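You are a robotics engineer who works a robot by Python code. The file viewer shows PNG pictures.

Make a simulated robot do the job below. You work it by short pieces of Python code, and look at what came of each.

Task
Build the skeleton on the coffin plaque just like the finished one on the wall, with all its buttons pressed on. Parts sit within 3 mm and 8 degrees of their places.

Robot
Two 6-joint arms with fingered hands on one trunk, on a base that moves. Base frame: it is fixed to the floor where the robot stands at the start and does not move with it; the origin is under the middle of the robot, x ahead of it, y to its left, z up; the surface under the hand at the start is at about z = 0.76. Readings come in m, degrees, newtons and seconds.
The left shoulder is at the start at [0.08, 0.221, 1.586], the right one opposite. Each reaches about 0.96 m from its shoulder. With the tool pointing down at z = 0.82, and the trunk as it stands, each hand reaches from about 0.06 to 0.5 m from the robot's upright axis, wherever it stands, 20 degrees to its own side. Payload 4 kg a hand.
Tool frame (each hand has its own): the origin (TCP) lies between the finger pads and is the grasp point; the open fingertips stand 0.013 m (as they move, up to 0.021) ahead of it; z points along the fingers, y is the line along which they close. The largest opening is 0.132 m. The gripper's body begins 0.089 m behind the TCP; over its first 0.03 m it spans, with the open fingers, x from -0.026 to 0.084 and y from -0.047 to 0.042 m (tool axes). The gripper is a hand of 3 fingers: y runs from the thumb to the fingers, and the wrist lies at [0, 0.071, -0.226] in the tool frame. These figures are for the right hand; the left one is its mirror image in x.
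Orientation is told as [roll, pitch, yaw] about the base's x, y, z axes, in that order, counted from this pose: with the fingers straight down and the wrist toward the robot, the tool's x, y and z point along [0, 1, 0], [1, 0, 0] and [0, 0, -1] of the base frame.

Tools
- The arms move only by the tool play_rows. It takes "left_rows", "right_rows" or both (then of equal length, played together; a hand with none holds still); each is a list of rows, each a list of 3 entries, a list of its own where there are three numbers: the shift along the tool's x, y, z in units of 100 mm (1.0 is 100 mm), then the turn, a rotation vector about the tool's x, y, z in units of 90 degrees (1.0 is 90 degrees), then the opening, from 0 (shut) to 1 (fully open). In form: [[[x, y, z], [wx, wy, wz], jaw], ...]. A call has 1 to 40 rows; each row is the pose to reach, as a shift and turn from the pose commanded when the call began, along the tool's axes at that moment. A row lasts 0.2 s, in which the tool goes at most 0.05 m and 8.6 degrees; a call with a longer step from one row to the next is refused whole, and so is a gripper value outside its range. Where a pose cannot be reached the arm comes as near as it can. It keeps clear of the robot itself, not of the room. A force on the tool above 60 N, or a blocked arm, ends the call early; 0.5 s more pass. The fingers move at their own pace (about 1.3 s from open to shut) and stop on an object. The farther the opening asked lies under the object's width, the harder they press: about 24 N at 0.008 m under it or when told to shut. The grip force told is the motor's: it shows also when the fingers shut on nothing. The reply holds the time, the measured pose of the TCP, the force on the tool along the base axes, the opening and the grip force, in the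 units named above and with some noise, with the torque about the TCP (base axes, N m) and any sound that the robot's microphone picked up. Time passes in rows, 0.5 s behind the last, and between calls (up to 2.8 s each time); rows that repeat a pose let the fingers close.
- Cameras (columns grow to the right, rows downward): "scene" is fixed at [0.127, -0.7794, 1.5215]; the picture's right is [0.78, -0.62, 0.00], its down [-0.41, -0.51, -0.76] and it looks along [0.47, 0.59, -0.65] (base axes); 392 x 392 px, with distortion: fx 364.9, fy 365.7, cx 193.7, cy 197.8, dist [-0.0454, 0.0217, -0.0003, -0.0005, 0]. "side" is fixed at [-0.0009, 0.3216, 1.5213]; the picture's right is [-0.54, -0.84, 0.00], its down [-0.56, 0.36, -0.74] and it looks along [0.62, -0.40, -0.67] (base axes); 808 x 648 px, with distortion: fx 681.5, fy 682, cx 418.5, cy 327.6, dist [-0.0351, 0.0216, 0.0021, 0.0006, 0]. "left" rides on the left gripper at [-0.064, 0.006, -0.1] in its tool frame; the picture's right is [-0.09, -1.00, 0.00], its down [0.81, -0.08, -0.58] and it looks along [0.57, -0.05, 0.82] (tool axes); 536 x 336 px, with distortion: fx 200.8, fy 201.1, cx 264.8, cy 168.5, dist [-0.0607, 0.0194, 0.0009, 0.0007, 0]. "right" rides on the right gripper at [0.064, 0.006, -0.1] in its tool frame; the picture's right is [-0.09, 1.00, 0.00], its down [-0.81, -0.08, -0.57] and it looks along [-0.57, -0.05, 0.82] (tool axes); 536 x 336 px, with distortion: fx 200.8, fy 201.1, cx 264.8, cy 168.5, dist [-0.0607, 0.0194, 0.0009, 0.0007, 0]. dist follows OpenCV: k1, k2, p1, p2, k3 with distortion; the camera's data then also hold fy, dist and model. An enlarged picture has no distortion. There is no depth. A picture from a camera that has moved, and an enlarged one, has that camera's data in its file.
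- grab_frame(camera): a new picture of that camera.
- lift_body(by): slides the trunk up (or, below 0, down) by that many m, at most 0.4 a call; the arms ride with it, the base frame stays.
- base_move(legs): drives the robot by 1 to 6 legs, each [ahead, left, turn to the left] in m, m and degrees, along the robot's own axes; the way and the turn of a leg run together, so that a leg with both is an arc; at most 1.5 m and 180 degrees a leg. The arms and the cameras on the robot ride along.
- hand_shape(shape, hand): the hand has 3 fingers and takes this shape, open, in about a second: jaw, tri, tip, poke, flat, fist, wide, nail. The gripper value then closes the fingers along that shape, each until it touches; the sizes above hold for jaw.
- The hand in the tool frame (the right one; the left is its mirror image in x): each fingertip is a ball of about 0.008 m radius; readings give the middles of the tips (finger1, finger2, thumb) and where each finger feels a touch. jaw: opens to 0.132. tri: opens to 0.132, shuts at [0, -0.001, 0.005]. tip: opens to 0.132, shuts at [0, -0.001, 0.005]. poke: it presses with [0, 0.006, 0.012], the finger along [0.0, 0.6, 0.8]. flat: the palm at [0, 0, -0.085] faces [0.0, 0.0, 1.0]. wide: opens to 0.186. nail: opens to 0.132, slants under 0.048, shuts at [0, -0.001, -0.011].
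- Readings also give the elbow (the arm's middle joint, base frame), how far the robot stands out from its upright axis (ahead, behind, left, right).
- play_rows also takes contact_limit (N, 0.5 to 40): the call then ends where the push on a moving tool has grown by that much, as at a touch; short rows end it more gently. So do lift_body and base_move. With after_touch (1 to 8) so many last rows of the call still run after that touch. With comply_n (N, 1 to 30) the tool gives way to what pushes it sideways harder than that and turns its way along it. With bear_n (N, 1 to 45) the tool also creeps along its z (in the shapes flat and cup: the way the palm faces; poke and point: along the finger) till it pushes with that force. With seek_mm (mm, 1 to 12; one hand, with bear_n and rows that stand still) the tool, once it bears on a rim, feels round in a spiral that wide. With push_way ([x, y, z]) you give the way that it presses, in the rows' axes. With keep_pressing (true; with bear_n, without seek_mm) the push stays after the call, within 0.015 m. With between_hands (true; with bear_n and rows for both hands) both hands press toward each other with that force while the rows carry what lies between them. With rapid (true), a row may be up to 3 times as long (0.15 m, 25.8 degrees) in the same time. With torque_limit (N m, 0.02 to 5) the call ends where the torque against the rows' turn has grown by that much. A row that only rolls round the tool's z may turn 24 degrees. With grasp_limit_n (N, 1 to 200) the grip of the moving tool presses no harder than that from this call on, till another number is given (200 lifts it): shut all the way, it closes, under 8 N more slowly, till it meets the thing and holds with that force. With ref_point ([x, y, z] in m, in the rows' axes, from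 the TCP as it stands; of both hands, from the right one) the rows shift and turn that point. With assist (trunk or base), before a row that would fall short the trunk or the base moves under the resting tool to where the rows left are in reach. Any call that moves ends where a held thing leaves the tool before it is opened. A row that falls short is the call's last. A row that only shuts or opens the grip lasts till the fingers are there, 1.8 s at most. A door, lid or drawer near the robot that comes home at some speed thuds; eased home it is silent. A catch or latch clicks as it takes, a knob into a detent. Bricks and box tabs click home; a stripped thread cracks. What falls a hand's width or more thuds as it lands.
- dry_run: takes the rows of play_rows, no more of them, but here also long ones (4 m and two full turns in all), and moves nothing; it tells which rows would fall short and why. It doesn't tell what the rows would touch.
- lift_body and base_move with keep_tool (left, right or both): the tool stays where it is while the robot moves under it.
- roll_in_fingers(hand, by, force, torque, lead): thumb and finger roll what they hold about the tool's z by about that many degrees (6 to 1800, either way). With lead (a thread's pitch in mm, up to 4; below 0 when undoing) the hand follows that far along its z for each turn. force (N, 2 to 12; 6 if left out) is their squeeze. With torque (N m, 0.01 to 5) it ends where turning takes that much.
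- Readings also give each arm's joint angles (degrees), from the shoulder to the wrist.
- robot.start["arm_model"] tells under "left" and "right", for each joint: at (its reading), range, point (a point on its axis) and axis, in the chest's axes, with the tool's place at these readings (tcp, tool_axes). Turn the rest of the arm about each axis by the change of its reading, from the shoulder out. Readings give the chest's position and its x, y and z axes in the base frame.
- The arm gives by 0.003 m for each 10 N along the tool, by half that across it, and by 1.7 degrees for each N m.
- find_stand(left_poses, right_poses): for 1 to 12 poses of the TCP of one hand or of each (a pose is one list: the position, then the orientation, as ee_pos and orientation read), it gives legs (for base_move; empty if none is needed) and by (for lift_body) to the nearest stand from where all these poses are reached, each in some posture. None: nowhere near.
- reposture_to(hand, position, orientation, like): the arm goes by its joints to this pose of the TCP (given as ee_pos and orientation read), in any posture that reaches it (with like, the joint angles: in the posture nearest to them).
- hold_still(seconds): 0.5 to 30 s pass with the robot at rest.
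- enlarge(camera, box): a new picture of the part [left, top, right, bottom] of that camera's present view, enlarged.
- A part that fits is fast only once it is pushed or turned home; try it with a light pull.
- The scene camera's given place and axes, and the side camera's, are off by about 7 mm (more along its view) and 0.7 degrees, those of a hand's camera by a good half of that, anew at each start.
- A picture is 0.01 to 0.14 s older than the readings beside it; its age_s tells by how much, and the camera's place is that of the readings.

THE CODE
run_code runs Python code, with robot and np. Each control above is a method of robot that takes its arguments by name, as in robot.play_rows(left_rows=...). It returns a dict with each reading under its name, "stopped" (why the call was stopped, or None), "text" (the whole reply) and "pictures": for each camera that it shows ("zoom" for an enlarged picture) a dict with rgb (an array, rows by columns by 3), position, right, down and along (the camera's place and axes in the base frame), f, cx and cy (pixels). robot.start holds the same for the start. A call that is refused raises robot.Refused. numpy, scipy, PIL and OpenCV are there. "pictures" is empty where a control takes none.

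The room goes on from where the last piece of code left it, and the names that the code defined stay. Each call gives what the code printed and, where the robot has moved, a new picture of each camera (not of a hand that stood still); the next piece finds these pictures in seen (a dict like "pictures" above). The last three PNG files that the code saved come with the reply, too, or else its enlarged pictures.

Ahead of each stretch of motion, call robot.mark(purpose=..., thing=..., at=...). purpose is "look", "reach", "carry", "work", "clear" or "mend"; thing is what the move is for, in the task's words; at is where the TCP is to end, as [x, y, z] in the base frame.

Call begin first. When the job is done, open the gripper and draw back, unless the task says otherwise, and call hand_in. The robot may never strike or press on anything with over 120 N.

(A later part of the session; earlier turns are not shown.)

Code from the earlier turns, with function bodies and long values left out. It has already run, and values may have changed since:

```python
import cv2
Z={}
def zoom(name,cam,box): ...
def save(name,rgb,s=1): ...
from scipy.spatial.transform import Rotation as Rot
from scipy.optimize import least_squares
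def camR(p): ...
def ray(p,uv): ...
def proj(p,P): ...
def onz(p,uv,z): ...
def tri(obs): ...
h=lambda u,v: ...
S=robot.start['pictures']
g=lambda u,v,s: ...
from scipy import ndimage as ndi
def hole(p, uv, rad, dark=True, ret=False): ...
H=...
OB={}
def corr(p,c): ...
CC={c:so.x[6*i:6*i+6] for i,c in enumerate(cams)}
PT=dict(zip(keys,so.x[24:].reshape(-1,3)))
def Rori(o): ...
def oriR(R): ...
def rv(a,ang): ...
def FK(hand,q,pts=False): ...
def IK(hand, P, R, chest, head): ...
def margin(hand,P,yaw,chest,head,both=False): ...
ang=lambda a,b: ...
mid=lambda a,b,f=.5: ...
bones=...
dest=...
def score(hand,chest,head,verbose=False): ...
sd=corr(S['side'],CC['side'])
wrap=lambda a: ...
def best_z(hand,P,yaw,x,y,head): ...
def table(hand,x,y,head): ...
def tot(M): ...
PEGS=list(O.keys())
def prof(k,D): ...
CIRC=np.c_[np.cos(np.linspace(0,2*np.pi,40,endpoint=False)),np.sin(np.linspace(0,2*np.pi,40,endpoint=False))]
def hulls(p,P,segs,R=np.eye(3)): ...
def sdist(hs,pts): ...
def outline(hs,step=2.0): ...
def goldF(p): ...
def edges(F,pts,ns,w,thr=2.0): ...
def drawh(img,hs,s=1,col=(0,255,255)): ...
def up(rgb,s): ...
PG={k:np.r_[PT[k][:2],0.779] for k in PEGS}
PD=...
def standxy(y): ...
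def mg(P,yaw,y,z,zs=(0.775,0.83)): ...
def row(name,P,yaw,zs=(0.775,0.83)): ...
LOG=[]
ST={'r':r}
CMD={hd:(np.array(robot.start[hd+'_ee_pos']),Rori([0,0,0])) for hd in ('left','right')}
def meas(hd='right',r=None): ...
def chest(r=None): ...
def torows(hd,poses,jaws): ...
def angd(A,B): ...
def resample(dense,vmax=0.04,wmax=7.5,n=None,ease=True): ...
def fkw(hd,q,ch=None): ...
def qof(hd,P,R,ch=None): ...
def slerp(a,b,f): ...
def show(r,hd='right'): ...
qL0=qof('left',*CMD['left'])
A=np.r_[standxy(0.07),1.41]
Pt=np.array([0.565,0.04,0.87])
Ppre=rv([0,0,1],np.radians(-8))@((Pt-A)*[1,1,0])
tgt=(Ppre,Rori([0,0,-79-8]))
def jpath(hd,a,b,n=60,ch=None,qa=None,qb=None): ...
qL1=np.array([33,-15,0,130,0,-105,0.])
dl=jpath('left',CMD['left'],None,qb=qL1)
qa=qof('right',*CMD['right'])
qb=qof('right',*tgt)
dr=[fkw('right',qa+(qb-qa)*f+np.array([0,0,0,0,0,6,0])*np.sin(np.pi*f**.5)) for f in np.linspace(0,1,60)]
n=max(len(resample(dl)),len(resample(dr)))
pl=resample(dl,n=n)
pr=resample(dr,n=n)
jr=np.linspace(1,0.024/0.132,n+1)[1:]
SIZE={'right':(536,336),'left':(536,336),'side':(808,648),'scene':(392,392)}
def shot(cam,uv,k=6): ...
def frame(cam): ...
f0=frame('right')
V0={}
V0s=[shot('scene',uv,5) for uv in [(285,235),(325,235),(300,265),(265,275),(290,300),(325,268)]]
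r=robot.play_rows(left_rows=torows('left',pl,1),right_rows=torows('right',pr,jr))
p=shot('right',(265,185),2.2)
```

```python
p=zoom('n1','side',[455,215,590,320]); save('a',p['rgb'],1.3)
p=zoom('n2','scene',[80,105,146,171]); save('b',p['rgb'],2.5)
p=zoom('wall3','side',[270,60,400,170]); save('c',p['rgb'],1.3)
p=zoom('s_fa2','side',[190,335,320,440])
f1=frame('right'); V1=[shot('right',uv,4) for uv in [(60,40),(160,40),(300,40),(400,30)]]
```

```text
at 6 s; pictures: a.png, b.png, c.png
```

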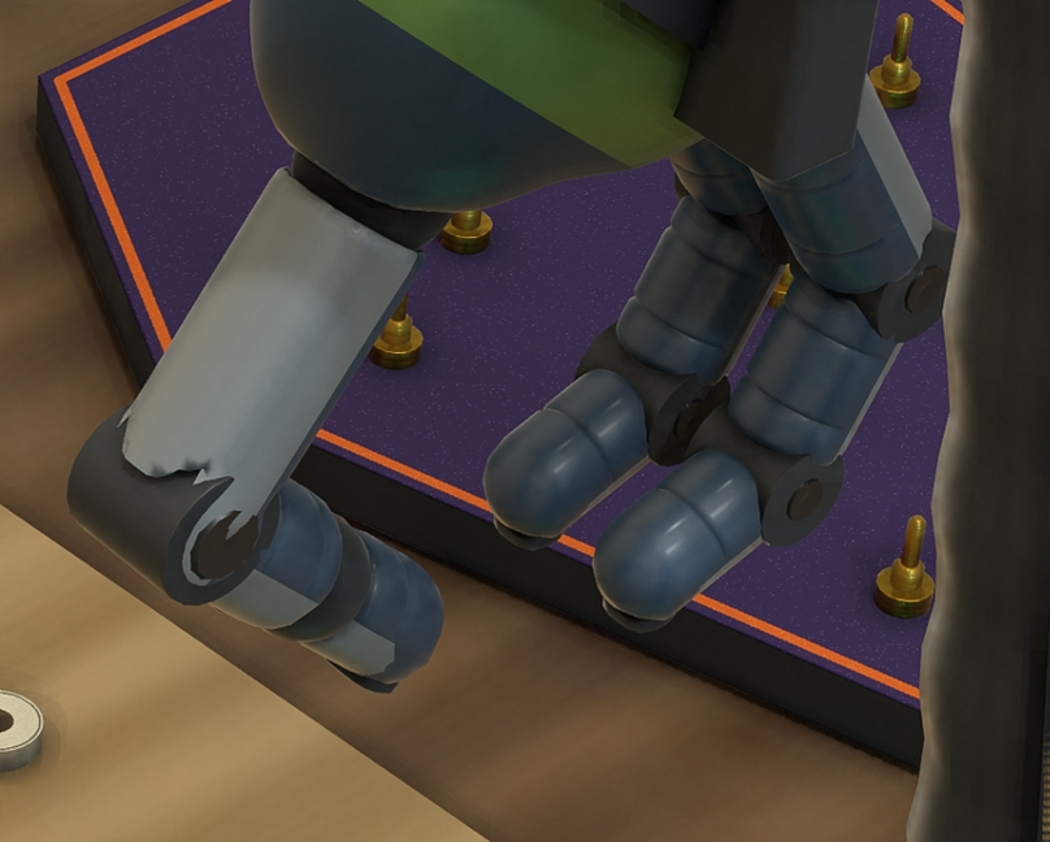

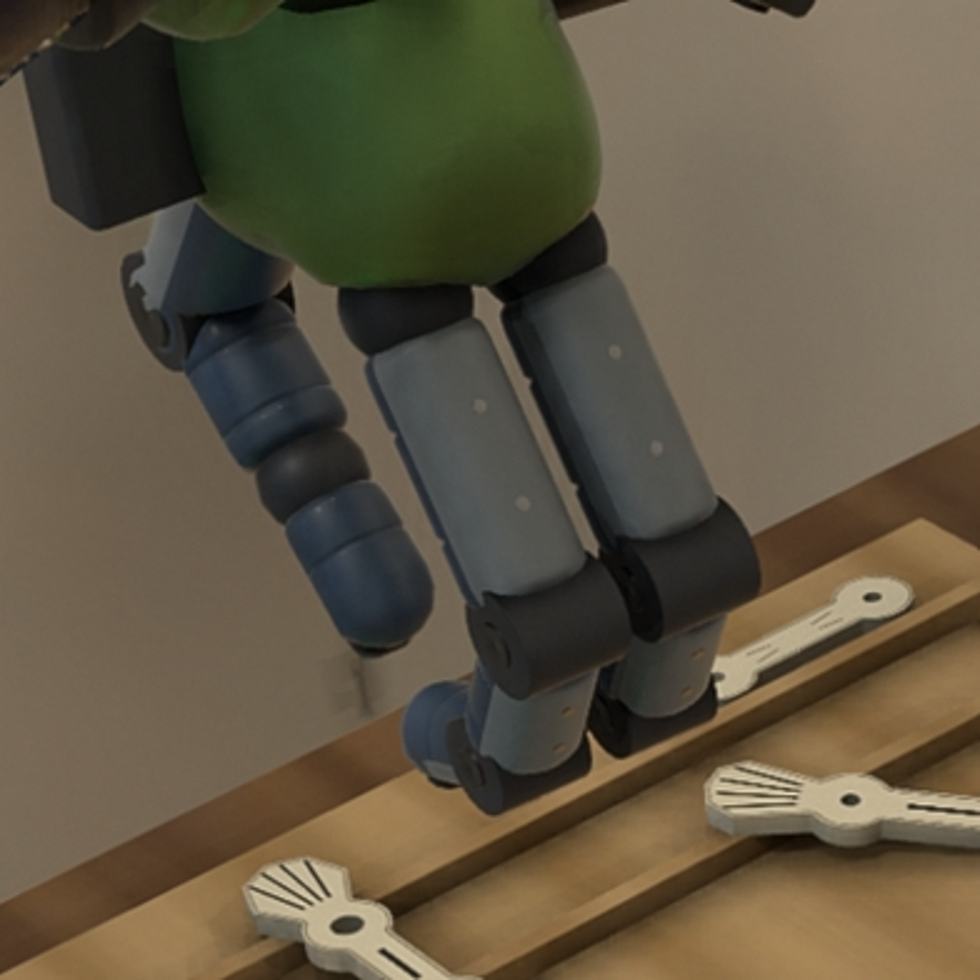

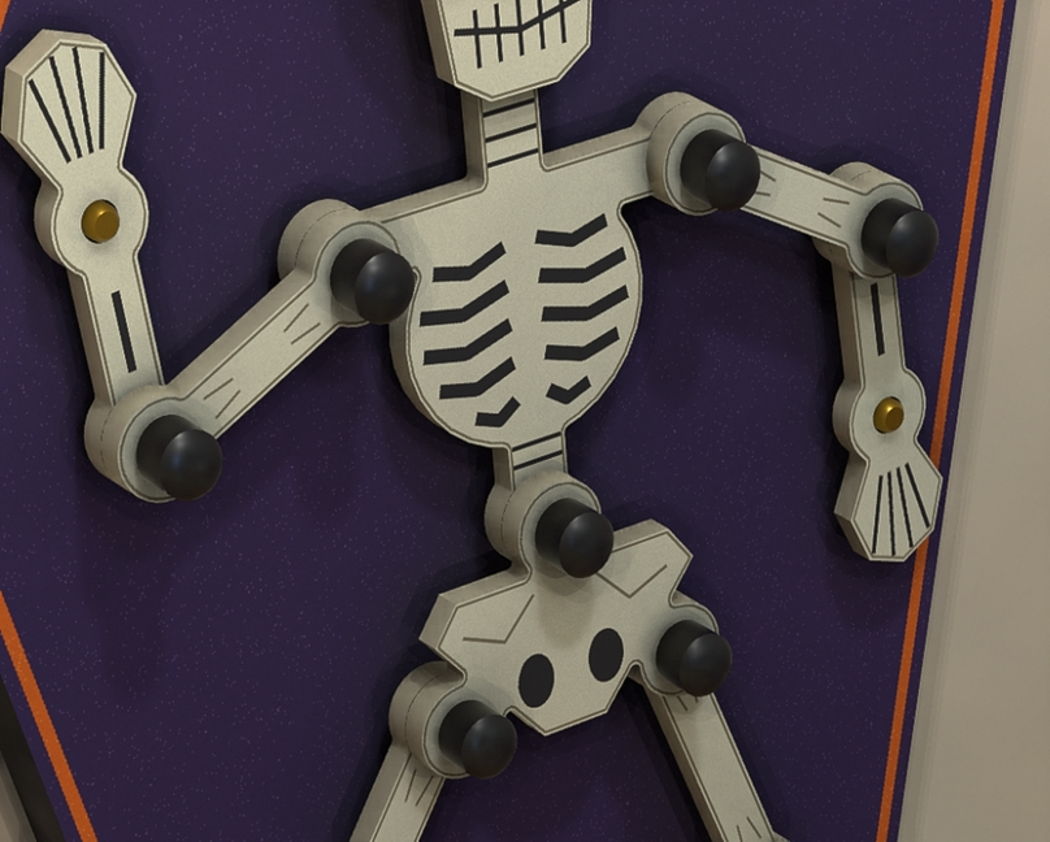

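```python
P,R=meas()
def totool(p,uv,x,P=P,R=R):
    o,d=ray(p,uv); o=R.T@(o-P); d=R.T@d; return (o+d*(x-o[0])/d[0])*1000
n1=corr(Z['n1'],CC['side'])
for n,uv,x in [('f2 ball',(650,562),-.012),('f2 nail tip',(617,619),-.012),('f2 nail low',(640,631),-.014),('f2 hub',(807,497),-.021),('f2 hub2',(925,290),-.022),('f1 ball',(537,483),.012),('f1 nail tip',(505,537),.012),('f1 hub',(688,422),.003),('th ball',(390,625),0),('th nail tip',(392,688),0),('th hub',(228,548),-.011)]:
    print(n,totool(n1,g(*uv,1.3),x))
def ortho(pics,x0,x1,y0,y1,z,res=0.0004):
    xs=np.arange(x1,x0,-res); ys=np.arange(y1,y0,-res); X,Y=np.meshgrid(xs,ys,indexing='ij'); pts=np.c_[X.ravel(),Y.ravel(),np.full(X.size,z)]
    out=np.zeros((X.size,3),np.uint8)
    for p in pics:
        uv=proj(p,pts); Hh,W=p['rgb'].shape[:2]; m=(uv[:,0]>1)&(uv[:,0]<W-2)&(uv[:,1]>1)&(uv[:,1]<Hh-2)&((pts-p['position'])@p['along']>0)
        for c in range(3): out[m,c]=ndi.map_coordinates(p['rgb'][...,c],[uv[m,1],uv[m,0]],order=1)
    return out.reshape(X.shape+(3,))
def grid(img,x1,y1,res,step=0.05):
    img=img.copy()
    for x in np.arange(-1,2,step):
        v=int(round((x1-x)/res))
        if 0<=v<img.shape[0]: img[v,::4]=(0,255,255); cv2.putText(img,'%.2f'%x,(2,v-2),0,0.4,(255,255,255))
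    for y in np.arange(-1,1,step):
        u=int(round((y1-y)/res))
        if 0<=u<img.shape[1]: img[::4,u]=(0,255,255); cv2.putText(img,'%.2f'%y,(u+2,12),0,0.4,(255,255,255))
    return img
pics=[sd]+[corr(Z[n],CC['side']) for n in ('s_t3','s_t2','s_t1','s_pel','side_b','s_sk','s_rib')]
im=ortho(pics,0.43,0.80,-0.02,0.35,0.7773); save('a',grid(im,0.80,0.35,0.0004))
im=ortho(pics,0.46,0.86,-0.32,0.04,0.7773); save('b',grid(im,0.86,0.04,0.0004))
```

```text
f2 ball [-12.      14.3693 -14.563 ]
f2 nail tip [-12.       9.3626  -6.6087]
f2 nail low [-14.      12.2633  -4.3786]
f2 hub [-21.      34.4585 -22.7505]
f2 hub2 [-22.      50.1141 -52.2928]
f1 ball [ 12.      15.0617 -13.0784]
f1 nail tip [12.      9.9652 -5.5596]
f1 hub [  3.      34.7396 -20.9324]
th ball [  0.     -23.2108 -12.9745]
th nail tip [  0.     -21.3968  -0.6715]
th hub [-11.     -65.1102 -53.0639]
at 6 s; pictures: a.png, b.png
```

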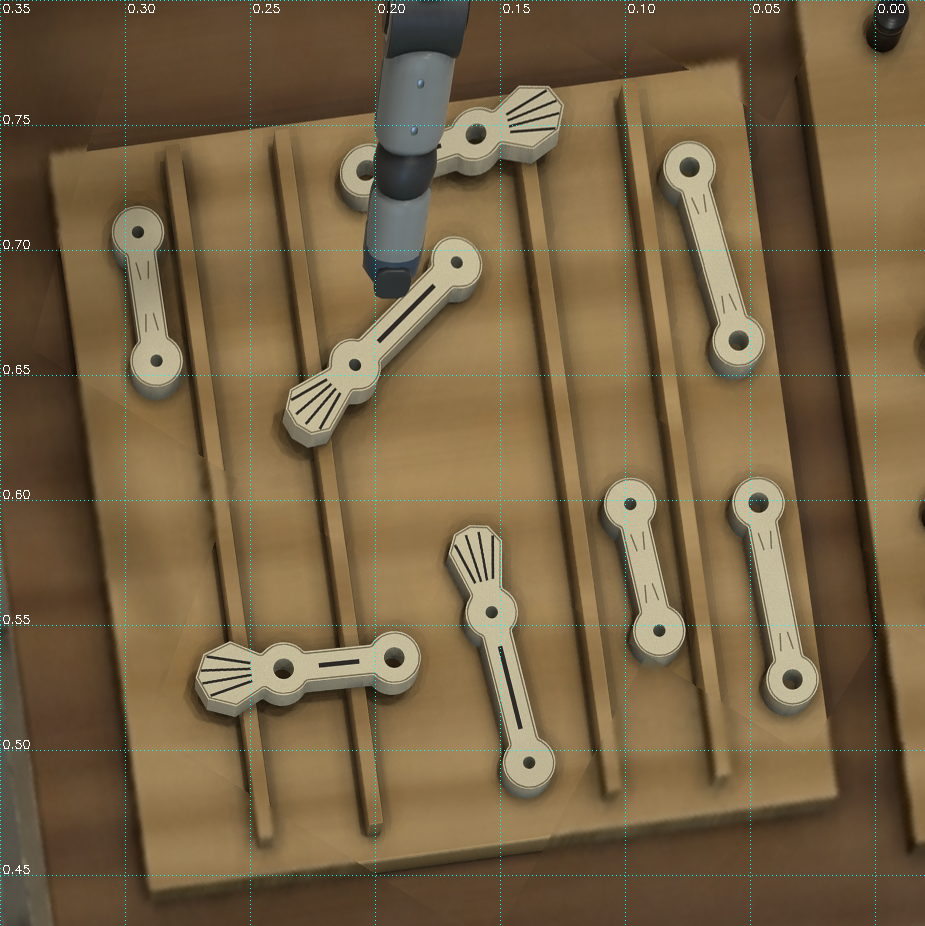

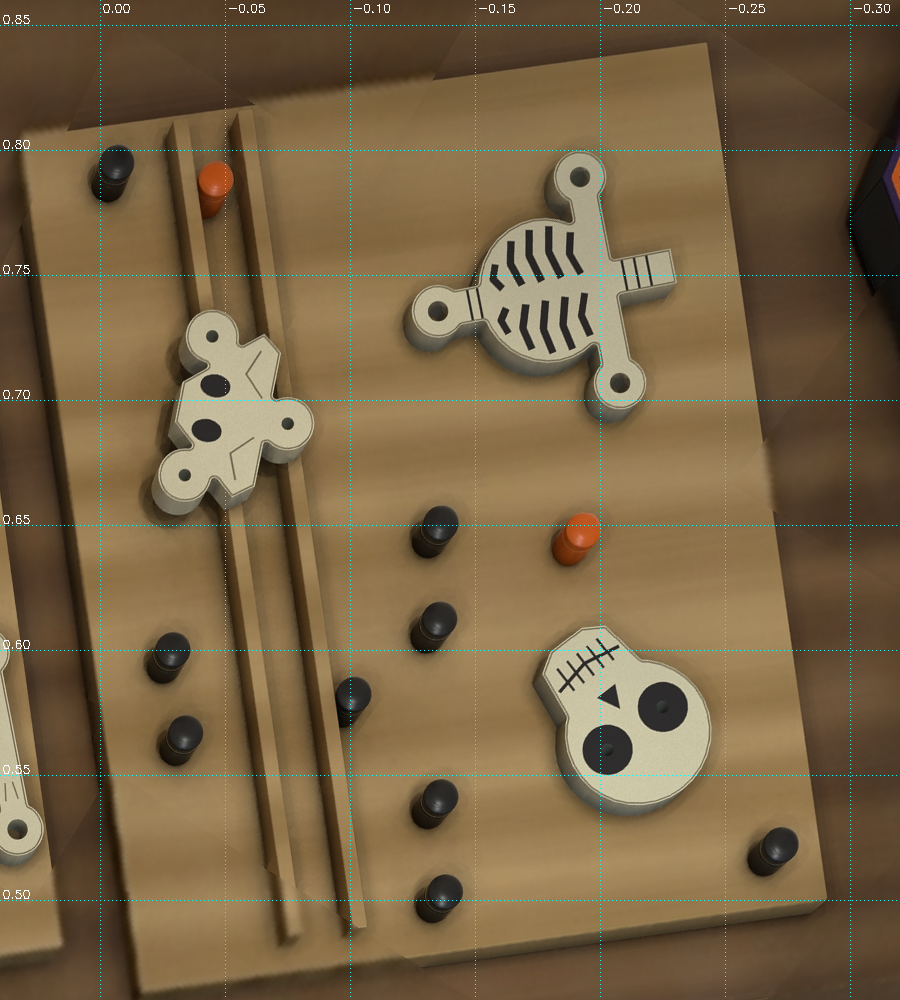

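```python
def did(r):
    LOG.append(r); ST['r']=r; return r
robot.mark(purpose='reach',thing='thigh bone',at=[0.565,0.04,0.78])
r=did(robot.hand_shape(shape='jaw',hand='right'))
# arc of 8 degrees: chord turned by half the turn
d=rv([0,0,1],np.radians(-4))[:2,:2]@(A[:2]-[0.0007,0.0018])
r=did(robot.base_move(legs=[[float(d[0]),float(d[1]),8.0]])); print(r['text'])
```

```text
t: 8.7
left_ee_pos: [0.4708, 0.5552, 1.1285]
left_orientation: [-0.4, -50.2, 41.5]
left_contact_force: [-0.3, 0.1, 0.3]
left_ft_torque: [-0.02, 0.02, 0.02]
left_opening: 0.132
left_grasp_force: 0.0
left_shape: jaw
left_fingertips: [[-0.0124, 0.0742, 0.005], [0.012, 0.0746, 0.0055], [-0.0001, -0.0749, 0.0041]]
left_joint angles: [33.6, -15.3, 0.0, 130.9, 0.3, -105.3, -0.4]
left_elbow: [0.1308, 0.2581, 1.2133]
right_ee_pos: [0.5632, 0.0393, 1.0486]
right_orientation: [0.1, 0.2, -79.0]
right_contact_force: [-0.2, 0.1, -0.6]
right_ft_torque: [0.02, -0.04, -0.01]
right_opening: 0.1309
right_grasp_force: 0.0
right_shape: jaw
right_fingertips: [[0.0114, 0.0746, 0.0054], [-0.0116, 0.0738, 0.0048], [0.0003, -0.0749, 0.0027]]
right_joint angles: [-9.9, -3.5, 0.0, 110.5, 40.2, -98.5, 106.1]
right_elbow: [0.2551, -0.1343, 1.2109]
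trunk travel left (down, up): [-0.838, 0.002]
robot x, y, heading: [0.1285, 0.0676, 8.3]
stands out: [0.514, 0.29, 0.486, 0.304]
chest position: [0.1287, 0.0679, 1.5865]
chest axes: [[0.9901, 0.1406, -0.0001], [-0.1406, 0.9901, 0.0003], [0.0001, -0.0003, 1.0]]
at 9 s; pictures: scene, right, left, side
```

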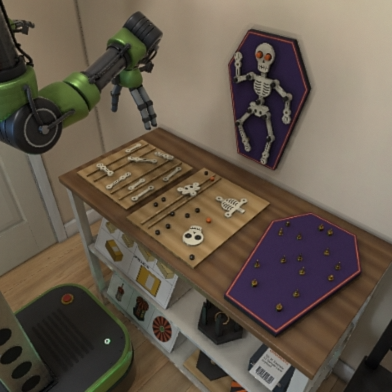

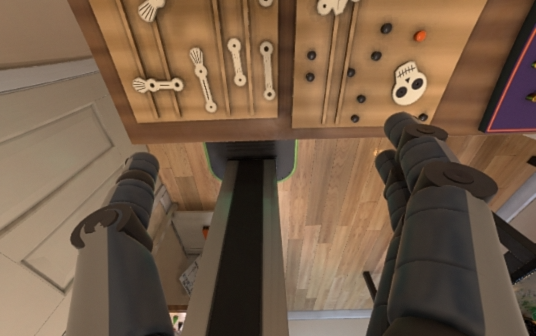

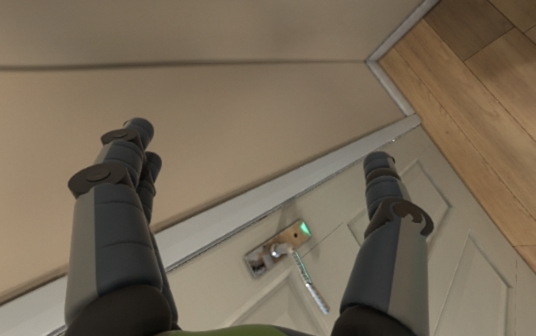

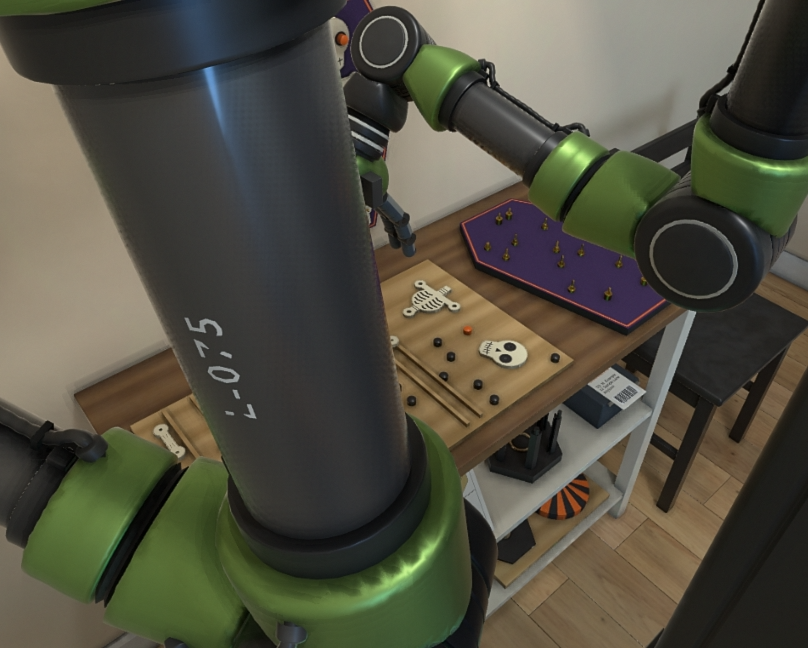

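```python
def chest(r=None):
    r=r or ST['r']; a=r['chest axes'][0]; return np.array(r['chest position']),np.degrees(np.arctan2(a[1],a[0]))
HR={k:(4.05 if k[:2] in('ri','th','fa') else 2.5) for k in H}
HE=np.zeros(6)   # hand camera's correction, in its own axes
def cp(p,he=None):
    if p['cam']!='right': return corr(p,CC[p['cam']])
    he=HE if he is None else he; R=camR(p); q=dict(p); q['position']=np.array(p['position'])+R@he[:3]; q['right'],q['down'],q['along']=(R@Rot.from_rotvec(he[3:]).as_matrix()).T; return q
def mmpx(p,P): return ((P-p['position'])@np.array(p['along']))/p['f']*1000
def findhole(p,P,rmm,search=5.,R=np.eye(3)):
    q=cp(p); uv=proj(q,P)[0]; s=mmpx(q,P); ring=lambda r:proj(q,P+np.c_[CIRC*r/1000,np.zeros(40)]@R.T)-uv
    G=ndi.gaussian_filter(p['rgb'].astype(float).mean(2),1); n=int(search/s); stp=max(1,n//15); du,dv=np.meshgrid(np.arange(-n,n+1,stp),np.arange(-n,n+1,stp)); C=np.c_[du.ravel(),dv.ravel()]+uv
    val=lambda r:ndi.map_coordinates(G,[(C[:,1,None]+ring(r)[:,1]),(C[:,0,None]+ring(r)[:,0])],order=1,mode='nearest')
    sc=np.percentile(val(rmm+1.3),20,axis=1)-np.percentile(val(rmm*.65),60,axis=1); c=C[np.argmax(sc)]
    if sc.max()<15: return None
    d=ring(rmm); nrm=np.roll(d,-1,0)-np.roll(d,1,0); nrm=np.c_[nrm[:,1],-nrm[:,0]]; nrm/=np.linalg.norm(nrm,axis=1)[:,None]; nrm*=np.sign((nrm*d).sum(1))[:,None]
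    F=-ndi.gaussian_filter(p['rgb'].astype(float).mean(2),0.6); k=1.
    for w in (max(3,1.0/s),max(2,0.5/s),max(2,0.3/s)):
        e,ok=edges(F,c+d*k,nrm,w,2.5)
        if ok.sum()<16: return None
        so=least_squares(lambda x:((e-x[:2]-d[ok]*x[2])*nrm[ok]).sum(1),np.r_[c,k],loss='cauchy',f_scale=0.3); c,k=so.x[:2],so.x[2]
    good=np.abs(so.fun)<0.7
    if good.sum()<22 or abs(k-1)>0.2: return None
    return dict(uv=c,k=k,n=good.sum(),sd=so.fun[good].std(),pts=e[good])
def findpeg(p,k,search=5.,P=None):
    q=cp(p); P=PG[k] if P is None else P; hs=hulls(q,P,prof(k,PD)); s=mmpx(q,P); F=goldF(p); pts,ns=outline(hs,max(2,0.5/s)); n=int(search/s); stp=max(1,n//15)
    du,dv=np.meshgrid(np.arange(-n,n+1,stp),np.arange(-n,n+1,stp)); C=np.c_[du.ravel(),dv.ravel()]; Fc=np.clip(F,-10,10)
    val=lambda X:ndi.map_coordinates(Fc,[(C[:,1,None]+X[:,1]),(C[:,0,None]+X[:,0])],order=1,mode='nearest')
    w=max(1.5,0.7/s); sc=(val(pts-ns*w)-val(pts+ns*w)).mean(1); sh=C[np.argmax(sc)].astype(float)
    for w in (max(3,0.8/s),max(2,0.4/s),2):
        e,ok=edges(F,pts+sh,ns,w,1.5)
        if ok.sum()<0.5*len(pts): return None
        so=least_squares(lambda x:((e-x-pts[ok])*ns[ok]).sum(1),sh,loss='cauchy',f_scale=0.4); sh=so.x
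    good=np.abs(so.fun)<max(0.8,0.15/s)
    if good.sum()<0.6*len(pts): return None
    return dict(uv=proj(q,P+[0,0,0.008])[0]+sh,n=good.mean(),sd=so.fun[good].std())
OBS=[]
def inview(q,P,m=15):
    if (P-q['position'])@np.array(q['along'])<0.03: return None
    qq={k:v for k,v in q.items() if k!='dist'}; u=proj(qq,P)[0]
    if abs(u[0]-q['cx'])>400 or abs(u[1]-q['cy'])>260: return None
    uv=proj(q,P)[0]; W,Hh=SIZE[q['cam']]
    return uv if m<uv[0]<W-m and m<uv[1]<Hh-m else None
GONE=set()
def survey(holes=True,pegs=(),search=5.,keys=None):
    f=frame('right'); q=cp(f); out=[]
    for k in ([k for k in (keys or HR) if k.split('_')[0] not in GONE] if holes else []):
        uv=inview(q,PT[k])
        if uv is None: continue
        p=shot('right',uv); m=findhole(p,PT[k],HR[k],search)
        if m: OBS.append((p,k,m['uv'])); out.append('%s %s k%.3f'%(k,np.round((onz(cp(p),m['uv'],PT[k][2])-PT[k])[:2]*1000,2),m['k']))
    for k in pegs:
        uv=inview(q,PG[k]+[0,0,.01])
        if uv is None: continue
        p=shot('right',uv); m=findpeg(p,k,search)
        if m: OBS.append((p,k,m['uv'])); out.append('%s %s n%.2f'%(k,np.round((onz(cp(p),m['uv'],PG[k][2]+.008)-PG[k])[:2]*1000,2),m['n']))
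    print('; '.join(out))
for k,o in OB.items():
    if k in HR:
        for n,uv in o: OBS.append((dict(Z[n],st=0),k,uv))
for n,ks in (('side_p1',PEGS[:12]),('side_p2',['sp','hipL','hipR','knL','knR','anL','anR'])):
    for k in ks:
        m=findpeg(Z[n],k,3)
        if m: OBS.append((dict(Z[n],st=0),k,m['uv']))
        else: print('miss',n,k)
for k,p in V0.items():
    m=findpeg(p,k,7)
    if m: OBS.append((p,k,m['uv']))
    else: print('miss V0',k)
for p in V0s:
    for k in PEGS:
        uv=proj(cp(p),PG[k])[0]
        if 30<uv[0]<360 and 50<uv[1]<360:
            m=findpeg(p,k,3)
            if m: OBS.append((p,k,m['uv']))
for p in V1:
    for k in HR:
        uv=proj(cp(p),PT[k])[0]
        if 15<uv[0]<520 and 15<uv[1]<315:
            m=findhole(p,PT[k],HR[k],7)
            if m: OBS.append((p,k,m['uv'])); print('V1',k)
survey(search=7)
print(len(OBS))
robot.mark(purpose='reach',thing='thigh bone',at=[0.565,0.04,0.78])
r=did(robot.lift_body(by=-0.176)); show(r)
survey(search=7)
```

```text
V1 sh2_k
V1 fa1_e
V1 fa1_w
V1 th2_b
V1 sh2_k
th2_a [ 1.74 -4.03] k0.999; th2_b [ 1.03 -3.8 ] k1.006; ua1_a [ 1.95 -3.65] k0.983; ua1_b [ 1.51 -3.41] k0.983; sh2_k [ 1.22 -2.76] k0.973; sh2_a [ 1.73 -2.96] k0.981; fa1_e [ 1.68 -2.47] k1.004; fa1_w [ 1.85 -2.08] k1.003
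128
t 11.6 stop None pos [0.5636, 0.0387, 0.8714] ori [0.1, 0.1, -79.0] F [0.2, 0.7, -0.1] open 0.1309 grip 0.1 chest 1.4106
th2_a [ 1.07 -2.39] k1.031; th2_b [-0.83 -2.39] k1.024; ua1_a [ 1.27 -1.15] k1.014; ua1_b [-0.07 -1.19] k1.008; sh2_k [-1.37  0.45] k1.000; sh2_a [0.28 0.45] k1.010; fa1_e [-0.29  1.75] k1.028; fa1_w [-0.22  2.91] k1.030
at 12 s; pictures: scene, right, left, side, 093_zoom.png, 094_zoom.png, 095_zoom.png
```

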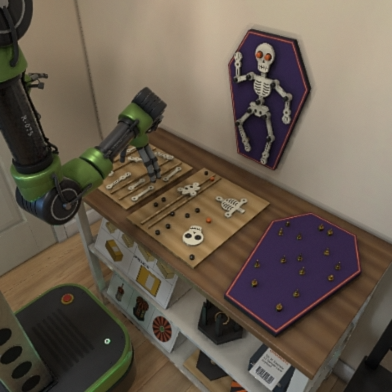

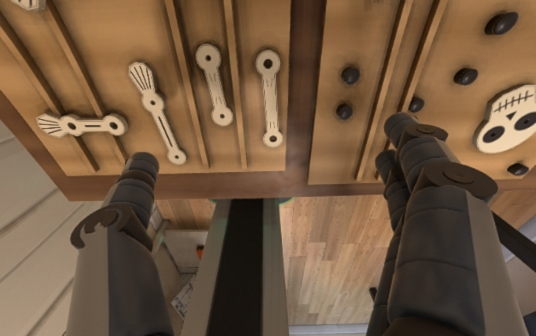

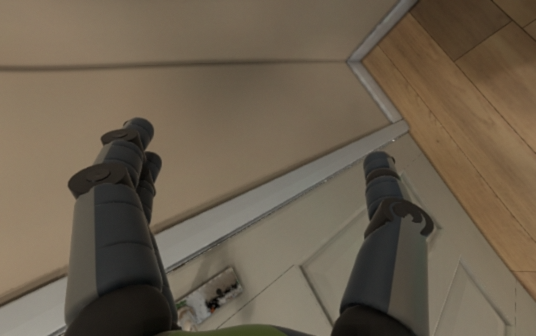

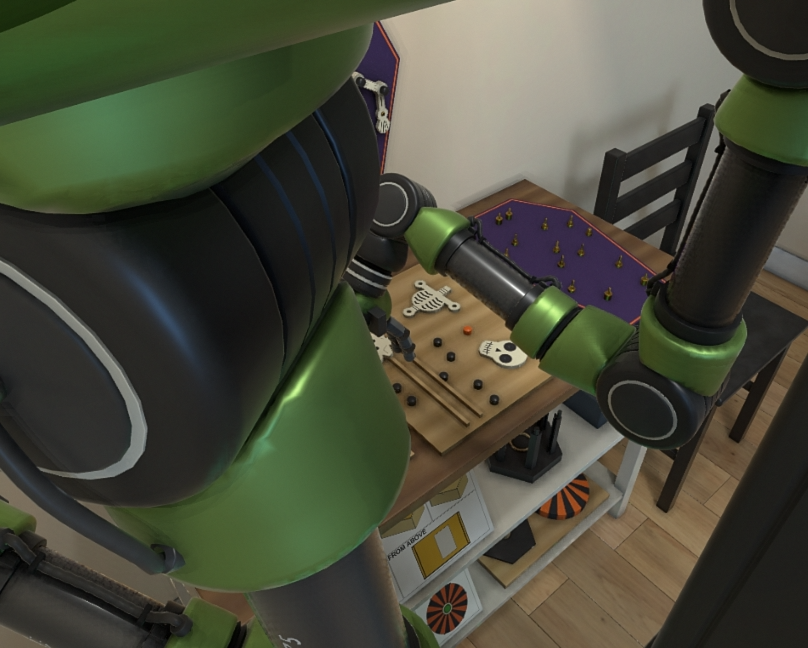

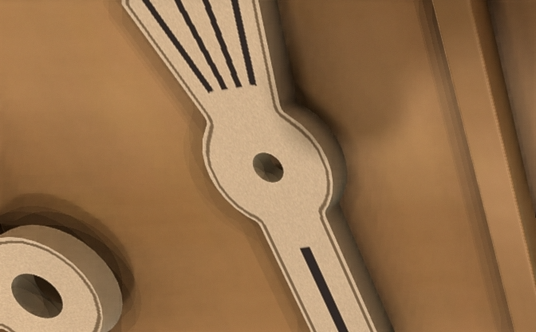

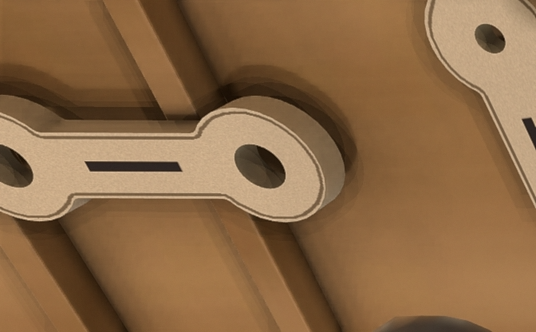

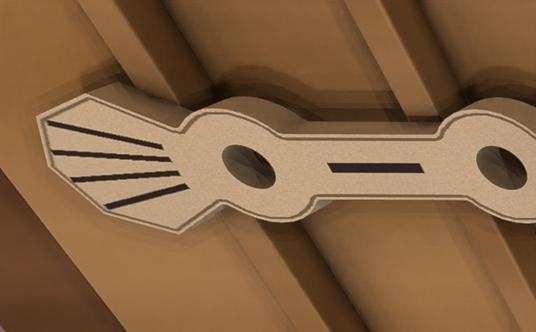

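```python
from scipy.sparse import lil_matrix
EXTRA=[]
def BA(verbose=True,fit_f=False):
    global HE,STN
    hk=[k for k in HR if sum(o[1]==k for o in OBS)>0]; allk=hk+PEGS; ki={k:i for i,k in enumerate(allk)}
    sts=sorted({o[0]['st'] for o in OBS if o[0]['cam']=='right'}); cn=['side','scene','left']
    obs=[o for o in OBS if o[1] in ki]
    pos=np.array([o[0]['position'] for o in obs]); Rm=np.array([camR(o[0]) for o in obs]); ff=np.array([o[0]['f'] for o in obs]); uvn=np.array([(o[2]-[o[0]['cx'],o[0]['cy']])/o[0]['f'] for o in obs])
    isr=np.array([o[0]['cam']=='right' for o in obs]); ci=np.array([3+sts.index(o[0]['st']) if o[0]['cam']=='right' else cn.index(o[0]['cam']) for o in obs]); pi=np.array([ki[o[1]] for o in obs])
    cam4=np.array([3 if o[0]['cam']=='right' else cn.index(o[0]['cam']) for o in obs])
    nC=3+len(sts); P0=np.array([PT[k] for k in hk]+[PG[k]+[0,0,.008] for k in PEGS])
    flat=[ki[k] for k in hk if k[:2] in('ri','th','ua') or k[:3]=='sh2']; railed=[ki[k] for k in hk if k[:3] in('pel','fa1')]; pg=[ki[k] for k in PEGS]
    sig=np.vstack([np.tile([.005]*3+[np.radians(.45)]*3,(2,1)),[[.003]*3+[np.radians(.3)]*3],np.tile([.0003]*3+[np.radians(.05)]*3,(len(sts),1))])
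    def res(X):
        he=X[:6]; fs=X[6:10]; C=X[10:10+6*nC].reshape(-1,6); P=X[10+6*nC:].reshape(-1,3)
        Rc=Rot.from_rotvec(C[:,3:]).as_matrix()[ci]@Rm; pc=pos+C[ci,:3]
        pc=pc+isr[:,None]*(Rc@he[:3]); Rc=np.where(isr[:,None,None],Rc@Rot.from_rotvec(he[3:]).as_matrix(),Rc)
        q=np.einsum('nij,ni->nj',Rc,P[pi]-pc); e=(q[:,:2]/q[:,2:]*(1+fs[cam4,None])-uvn)*ff[:,None]/0.35
        r=[e.ravel(),(C/sig).ravel(),he/np.array([.003]*3+[np.radians(.3)]*3),fs/(0.01 if fit_f else 1e-6)]
        for grp in (flat,railed,pg): r.append((P[grp,2]-P[grp,2].mean())/0.00005)
        for fn in EXTRA: r.append(np.atleast_1d(fn(he,{k:P[i] for k,i in ki.items()})))
        return np.concatenate(r)
    X0=np.r_[HE,np.zeros(4),np.concatenate([CC[c] for c in cn]),np.zeros(6*len(sts)),P0.ravel()]
    so=least_squares(res,X0,x_scale=0.001,loss='soft_l1',f_scale=2,max_nfev=30); X=so.x
    HE=X[:6]; C=X[10:10+6*nC].reshape(-1,6); P=X[10+6*nC:].reshape(-1,3)
    cov=np.linalg.inv(so.jac.T@so.jac); sdv=np.sqrt(np.diag(cov))
    for i,c in enumerate(cn): CC[c]=C[i]
    STN=dict(zip(sts,C[3:]))
    for k in hk: PT[k]=P[ki[k]]
    for k in PEGS: PG[k]=P[ki[k]]-[0,0,.008]
    e=so.fun[:2*len(obs)].reshape(-1,2)*0.35
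    if verbose:
        print('cost',round(so.cost,1),'n',len(obs),'rms px',[round(float(np.sqrt((e[cam4==i]**2).mean())),2) for i in range(4)],'f',X[6:10])
        print('HE',HE[:3]*1000,np.degrees(HE[3:]),'sd',sdv[:3]*1000,np.degrees(sdv[3:6]))
        for i,c in enumerate(cn+sts):
            if i<3 or i>=nC-8: print(c,np.round(C[i,:3]*1000,2),np.round(np.degrees(C[i,3:]),3))
        print('z flat',P[flat,2].mean(),'rail',P[railed,2].mean(),'plaque',PG['sp'][2],'sd peg',sdv[10+6*nC+3*ki['sp']:][:3]*1000)
        print('worst',[(obs[i][0]['cam'],obs[i][0]['st'],obs[i][1],round(float(np.linalg.norm(e[i])),1)) for i in np.argsort(-np.linalg.norm(e,axis=1))[:5]])
BA(fit_f=True); BA()
for k in ('th2_a','th2_b'): print(k,PT[k])
print({k:round(np.linalg.norm(PT[v[0]]-PT[v[1]])*1000,2) for k,v in bones.items()}); print({k:round(np.linalg.norm(PG[v[0]]-PG[v[1]])*1000,2) for k,v in dest.items()})
```

```text
cost 23.2 n 136 rms px [0.08, 0.07, 0.06, 0.1] f [-0.0006  0.0011 -0.0031 -0.0002]
HE [-0.1767  1.2872  4.9265] [ 0.0685  0.0097 -0.1008] sd [0.5927 1.4078 2.0457] [0.0737 0.0794 0.0946]
side [-3.45 -3.62 -0.49] [-0.171 -0.043  0.114]
scene [-0.81  1.02 -3.08] [ 0.723 -0.086 -0.154]
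left [-3.84 -1.97  4.35] [ 0.027  0.048 -0.665]
1 [ 0.05 -0.    0.04] [-0.014 -0.03  -0.025]
2 [0.18 0.26 0.09] [ 0.045 -0.034  0.022]
4 [-0.17  0.28  0.25] [0.049 0.046 0.009]
5 [-0.01 -0.72 -0.51] [-0.07  -0.026 -0.004]
z flat 0.7776844621619051 rail 0.7856949505873762 plaque 0.7806667888645903 sd peg [0.7326 0.75   2.4511]
worst [('side', 0, 'knL', 0.4), ('right', 1, 'knL', 0.4), ('scene', 1, 'anR', 0.3), ('right', 4, 'ua1_a', 0.3), ('right', 5, 'sh2_k', 0.3)]
cost 23.5 n 136 rms px [0.08, 0.07, 0.04, 0.1] f [-0.  0. -0. -0.]
HE [-0.175   1.248   5.0109] [ 0.0686  0.0111 -0.0994] sd [0.5678 1.3785 1.9595] [0.0694 0.0755 0.0943]
side [-3.97 -3.29 -0.33] [-0.177 -0.051  0.113]
scene [-0.32  1.61 -3.86] [ 0.72  -0.087 -0.152]
left [-3.9  -2.38  4.81] [ 0.023  0.039 -0.672]
1 [ 0.05 -0.    0.02] [-0.012 -0.033 -0.025]
2 [0.18 0.26 0.1 ] [ 0.046 -0.033  0.023]
4 [-0.17  0.28  0.28] [0.051 0.046 0.008]
5 [-0.02 -0.72 -0.51] [-0.07  -0.025 -0.004]
z flat 0.7775446542399711 rail 0.7855397613779329 plaque 0.7805271046943981 sd peg [0.7243 0.7447 2.449 ]
worst [('side', 0, 'knL', 0.4), ('right', 1, 'knL', 0.4), ('scene', 1, 'anR', 0.3), ('right', 4, 'ua1_a', 0.3), ('right', 5, 'sh2_k', 0.2)]
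th2_a [0.598  0.0431 0.7775]
th2_b [0.5274 0.0298 0.7775]
{'th1': np.float64(71.91), 'th2': np.float64(71.93), 'ua1': np.float64(51.89), 'ua2': np.float64(51.93), 'sh1': np.float64(61.86), 'sh2': np.float64(61.91), 'fa1': np.float64(43.95), 'fa2': np.float64(43.92)}
{'thL': np.float64(71.83), 'thR': np.float64(71.98), 'uaL': np.float64(51.85), 'uaR': np.float64(51.9), 'shL': np.float64(61.99), 'shR': np.float64(61.93), 'faL': np.float64(43.82), 'faR': np.float64(43.93)}
at 12 s; pictures: none, as the robot has not moved
```

```python
JAW={'v':1.0}
def sync():
    for hd in ('left','right'): CMD[hd]=meas(hd)
def play(poses,jaw=None,dry=False,**kw):
    sync()
    if jaw is None: js=np.full(len(poses),JAW['v'])
    elif np.ndim(jaw)==0: js=np.linspace(JAW['v'],jaw/0.132,max(1,len(poses)-2)+1)[1:]; js=np.r_[js,np.full(len(poses)-len(js),js[-1])]
    else: js=np.array(jaw)/0.132
    rows=torows('right',poses,js)
    if dry: return robot.dry_run(right_rows=rows)['text'].split('\n')[0]
    r=did(robot.play_rows(right_rows=rows,**kw)); JAW['v']=float(js[-1]); show(r); return r
def line(a,b,n=30): return [slerp(a,b,f) for f in np.linspace(0,1,n)]
def ang2(a,b): return np.degrees(np.arctan2(b[1]-a[1],b[0]-a[0]))
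yaw=ang('th2_a','th2_b')+90; G=mid('th2_a','th2_b'); print(G,yaw)
tg=(np.r_[G[:2],0.812],Rori([0,0,yaw]))
r=play(resample(line(meas(),tg),n=7),0.02)
print(r['right_fingertips'])
survey(search=3)
p=shot('right',(265,175),3); save('a',p['rgb'],2)
p=shot('scene',proj(cp(frame('scene')),G+[0,0,.02])[0]); save('b',p['rgb'],2)
p=shot('side',proj(cp(frame('side')),G+[0,0,.02])[0]); save('c',p['rgb'])
```

```text
[0.5627 0.0365 0.7775] -79.32304776821047
t 13.7 stop None pos [0.562, 0.0386, 0.8113] ori [0.0, 0.1, -79.4] F [0.3, 0.1, -0.1] open 0.0249 grip 8.8 chest 1.4105
   > right joints allow a turn about the tool's z of: [60.0, -40.0]
[[0.0118, 0.0199, 0.0051], [-0.0123, 0.0198, 0.0056], [0.0003, -0.0192, 0.0031]]
th2_a [ 1.01 -1.35] k1.002; th2_b [ 1.52 -1.16] k1.001; ua1_b [ 1.29 -1.54] k0.988; sh2_a [ 1.32 -1.87] k0.987; fa1_e [ 1.49 -2.04] k1.003
at 14 s; pictures: scene, right, side, a.png, b.png, c.png
```

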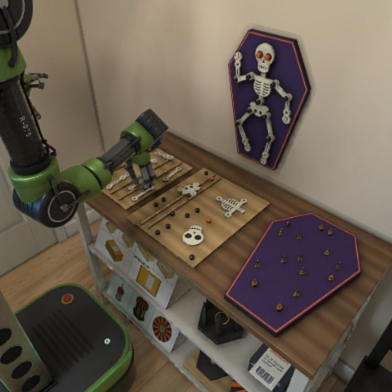

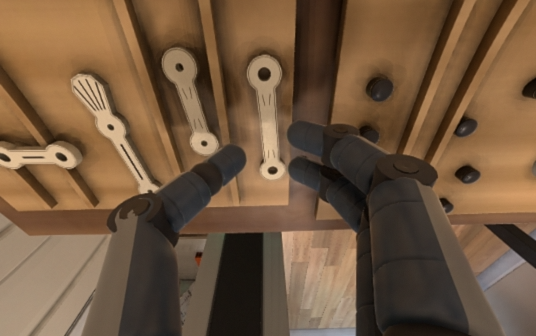

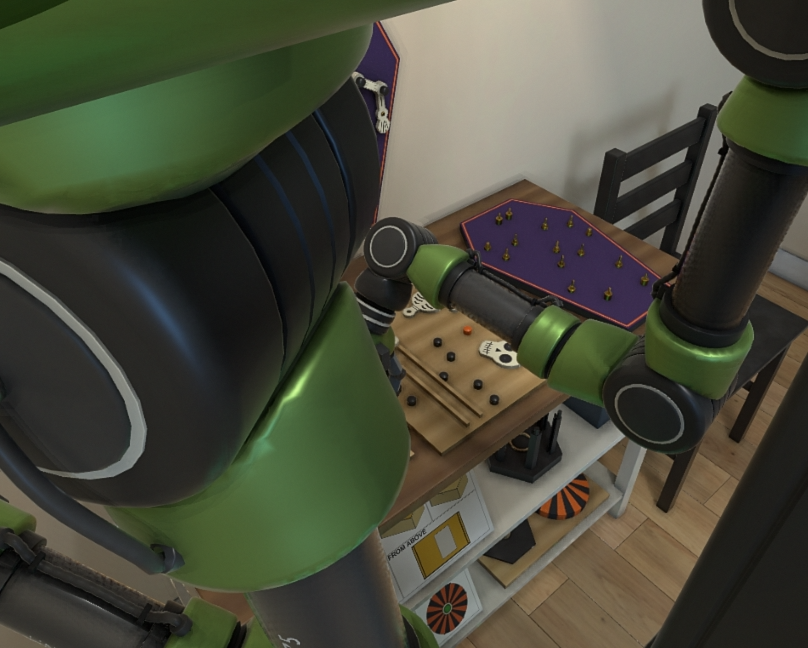

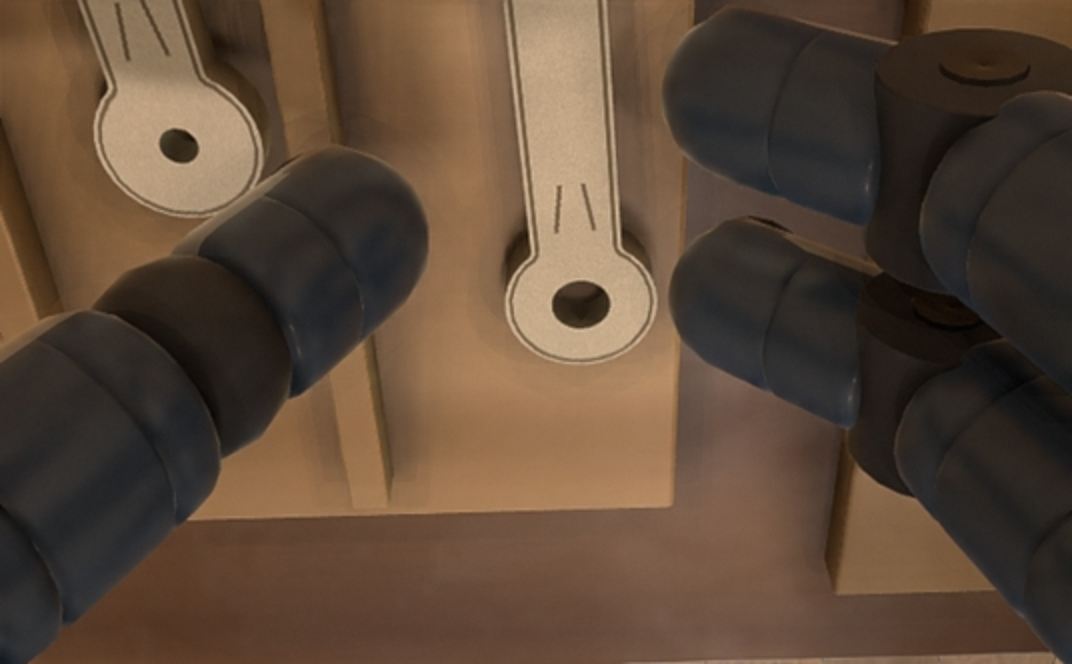

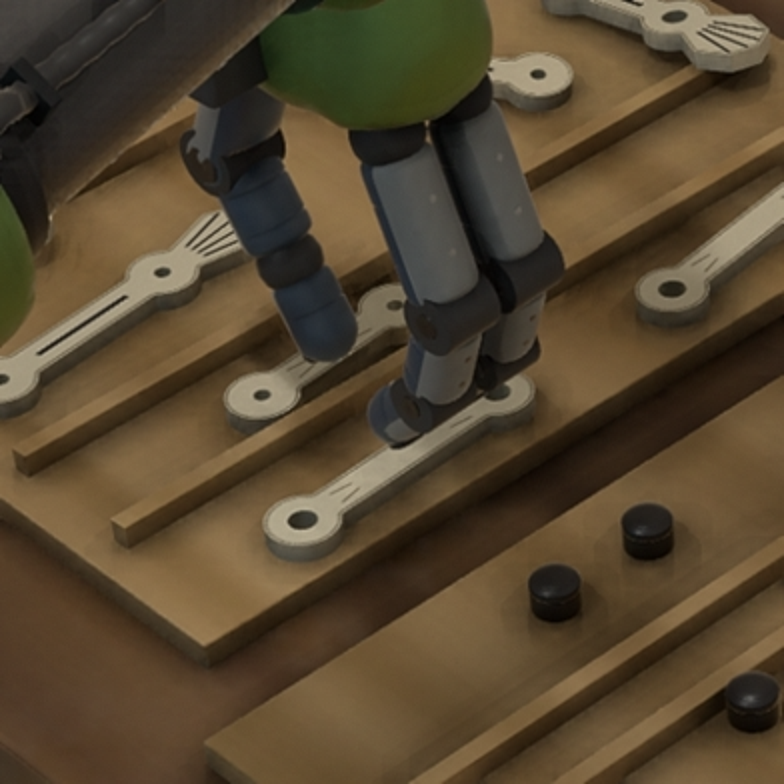

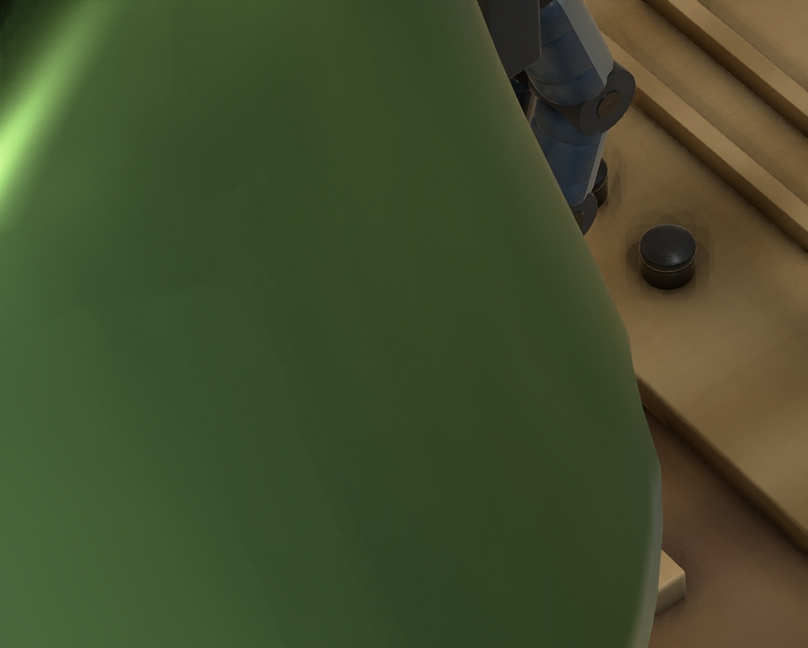

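```python
f=frame('right')
for nm,p in (('reply',r['pictures'].get('right')),('obs',OBS[-1][0]),('seen',seen['right']),('now',f)):
    if p is not None: print(nm,p['position'],p['right'],p['along'],p.get('age_s'))
n0=len(OBS); survey(search=3)
import json; print(open('now.json').read()[:1500])
```

```text
obs [0.6251 0.0436 0.9112] [ 0.0917 -0.9958  0.0005] [-0.5732 -0.0532 -0.8177] 0.039
seen [0.6251 0.0436 0.9112] [ 0.0917 -0.9958  0.0005] [-0.5732 -0.0532 -0.8177] 0.039
now [0.6251 0.0436 0.9112] [ 0.0917 -0.9958  0.0005] [-0.5732 -0.0532 -0.8177] 0.039
th2_a [ 1.01 -1.35] k1.002; th2_b [ 1.52 -1.16] k1.001; ua1_b [ 1.29 -1.54] k0.988; sh2_a [ 1.32 -1.87] k0.987; fa1_e [ 1.49 -2.04] k1.003
{"scene": "pics/111_scene", "right": "pics/111_right", "left": "pics/111_left", "side": "pics/111_side"}
at 14 s; pictures: 118_zoom.png, 119_zoom.png, 120_zoom.png
```

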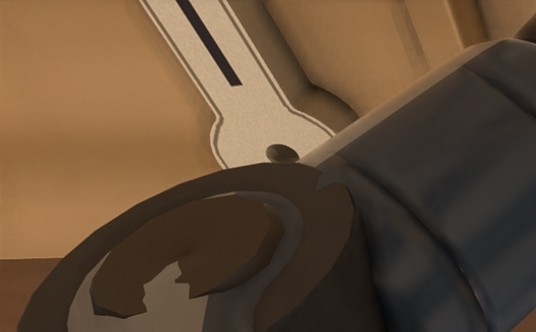

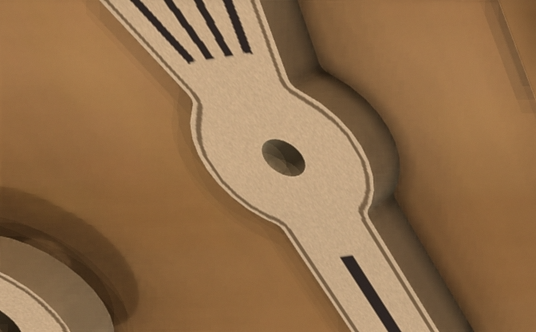

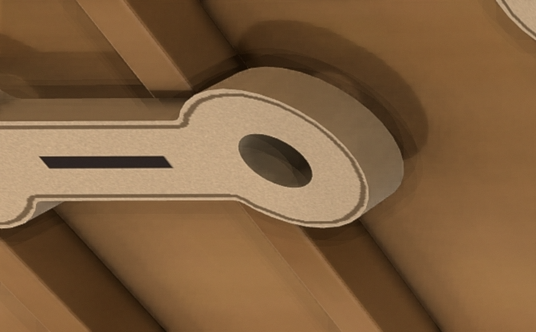

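```python
del OBS[n0:]
import inspect
MOUNT_P=np.array([0.064,0.006,-0.1])
def toolof(p):
    # tool pose that belongs to a (reported) hand picture
    R=camR(p)@MOUNT_R.T; return np.array(p['position'])-R@MOUNT_P,R
ms=[Rori(LOG[i-1]['right_orientation']).T@camR([o[0] for o in OBS if o[0]['cam']=='right' and o[0]['st']==i][0]) for i in (1,2,4,5,6)]
MOUNT_R=Rot.from_matrix(ms).mean().as_matrix(); print(MOUNT_R.T)
print([Rori(LOG[i-1]['right_orientation']).T@([o[0] for o in OBS if o[0]['cam']=='right' and o[0]['st']==i][0]['position']-np.array(LOG[i-1]['right_ee_pos'])) for i in (1,2,4,5,6)])
def intool(p,he=None):
    q=dict(p); q['position']=MOUNT_P.copy(); q['right'],q['down'],q['along']=MOUNT_R.T; return cp(q,he)
def sphere_outline(q,C,rad,n=72):
    d=C-q['position']; D=np.linalg.norm(d); d=d/D; a=np.cross(d,[0,1,0.]); a/=np.linalg.norm(a); b=np.cross(d,a); t=np.linspace(0,2*np.pi,n,endpoint=False)
    X=C-d*rad*rad/D+rad*np.sqrt(1-(rad/D)**2)*(np.outer(np.cos(t),a)+np.outer(np.sin(t),b)); return proj(q,X),X-C
p=shot('right',(265,160),4); img=up(p['rgb'],2)
for he,col in ((np.zeros(6),(255,0,0)),(HE,(0,255,255))):
    for tp in r['right_fingertips']:
        uv,_=sphere_outline(intool(p,he),np.array(tp),0.008,200)
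        for u,v in (uv+.5)*2-.5: cv2.circle(img,(int(round(u)),int(round(v))),1,col,-1)
save('a',img)
P,R=meas(); sc=shot('scene',proj(cp(frame('scene')),P-[0,0,0.0])[0]); img=up(sc['rgb'],3)
for tp in r['right_fingertips']:
    uv,_=sphere_outline(cp(sc),P+R@np.array(tp),0.008,100)
    for u,v in (uv+.5)*3-.5: cv2.circle(img,(int(round(u)),int(round(v))),1,(0,255,255),-1)
save('b',img[200:900,200:1000])
ph=shot('right',(330,150),3); save('c',ph['rgb'],2)
```

```text
[[-0.0925  0.9957 -0.0008]
 [-0.8149 -0.0761 -0.5745]
 [-0.5721 -0.0525  0.8185]]
[array([ 0.0659,  0.0047, -0.1005]), array([ 0.0628,  0.0051, -0.0994]), array([ 0.062 ,  0.0044, -0.0983]), array([ 0.0626,  0.0014, -0.1007]), array([ 0.0629,  0.0065, -0.0999])]
at 14 s; pictures: a.png, b.png, c.png
```

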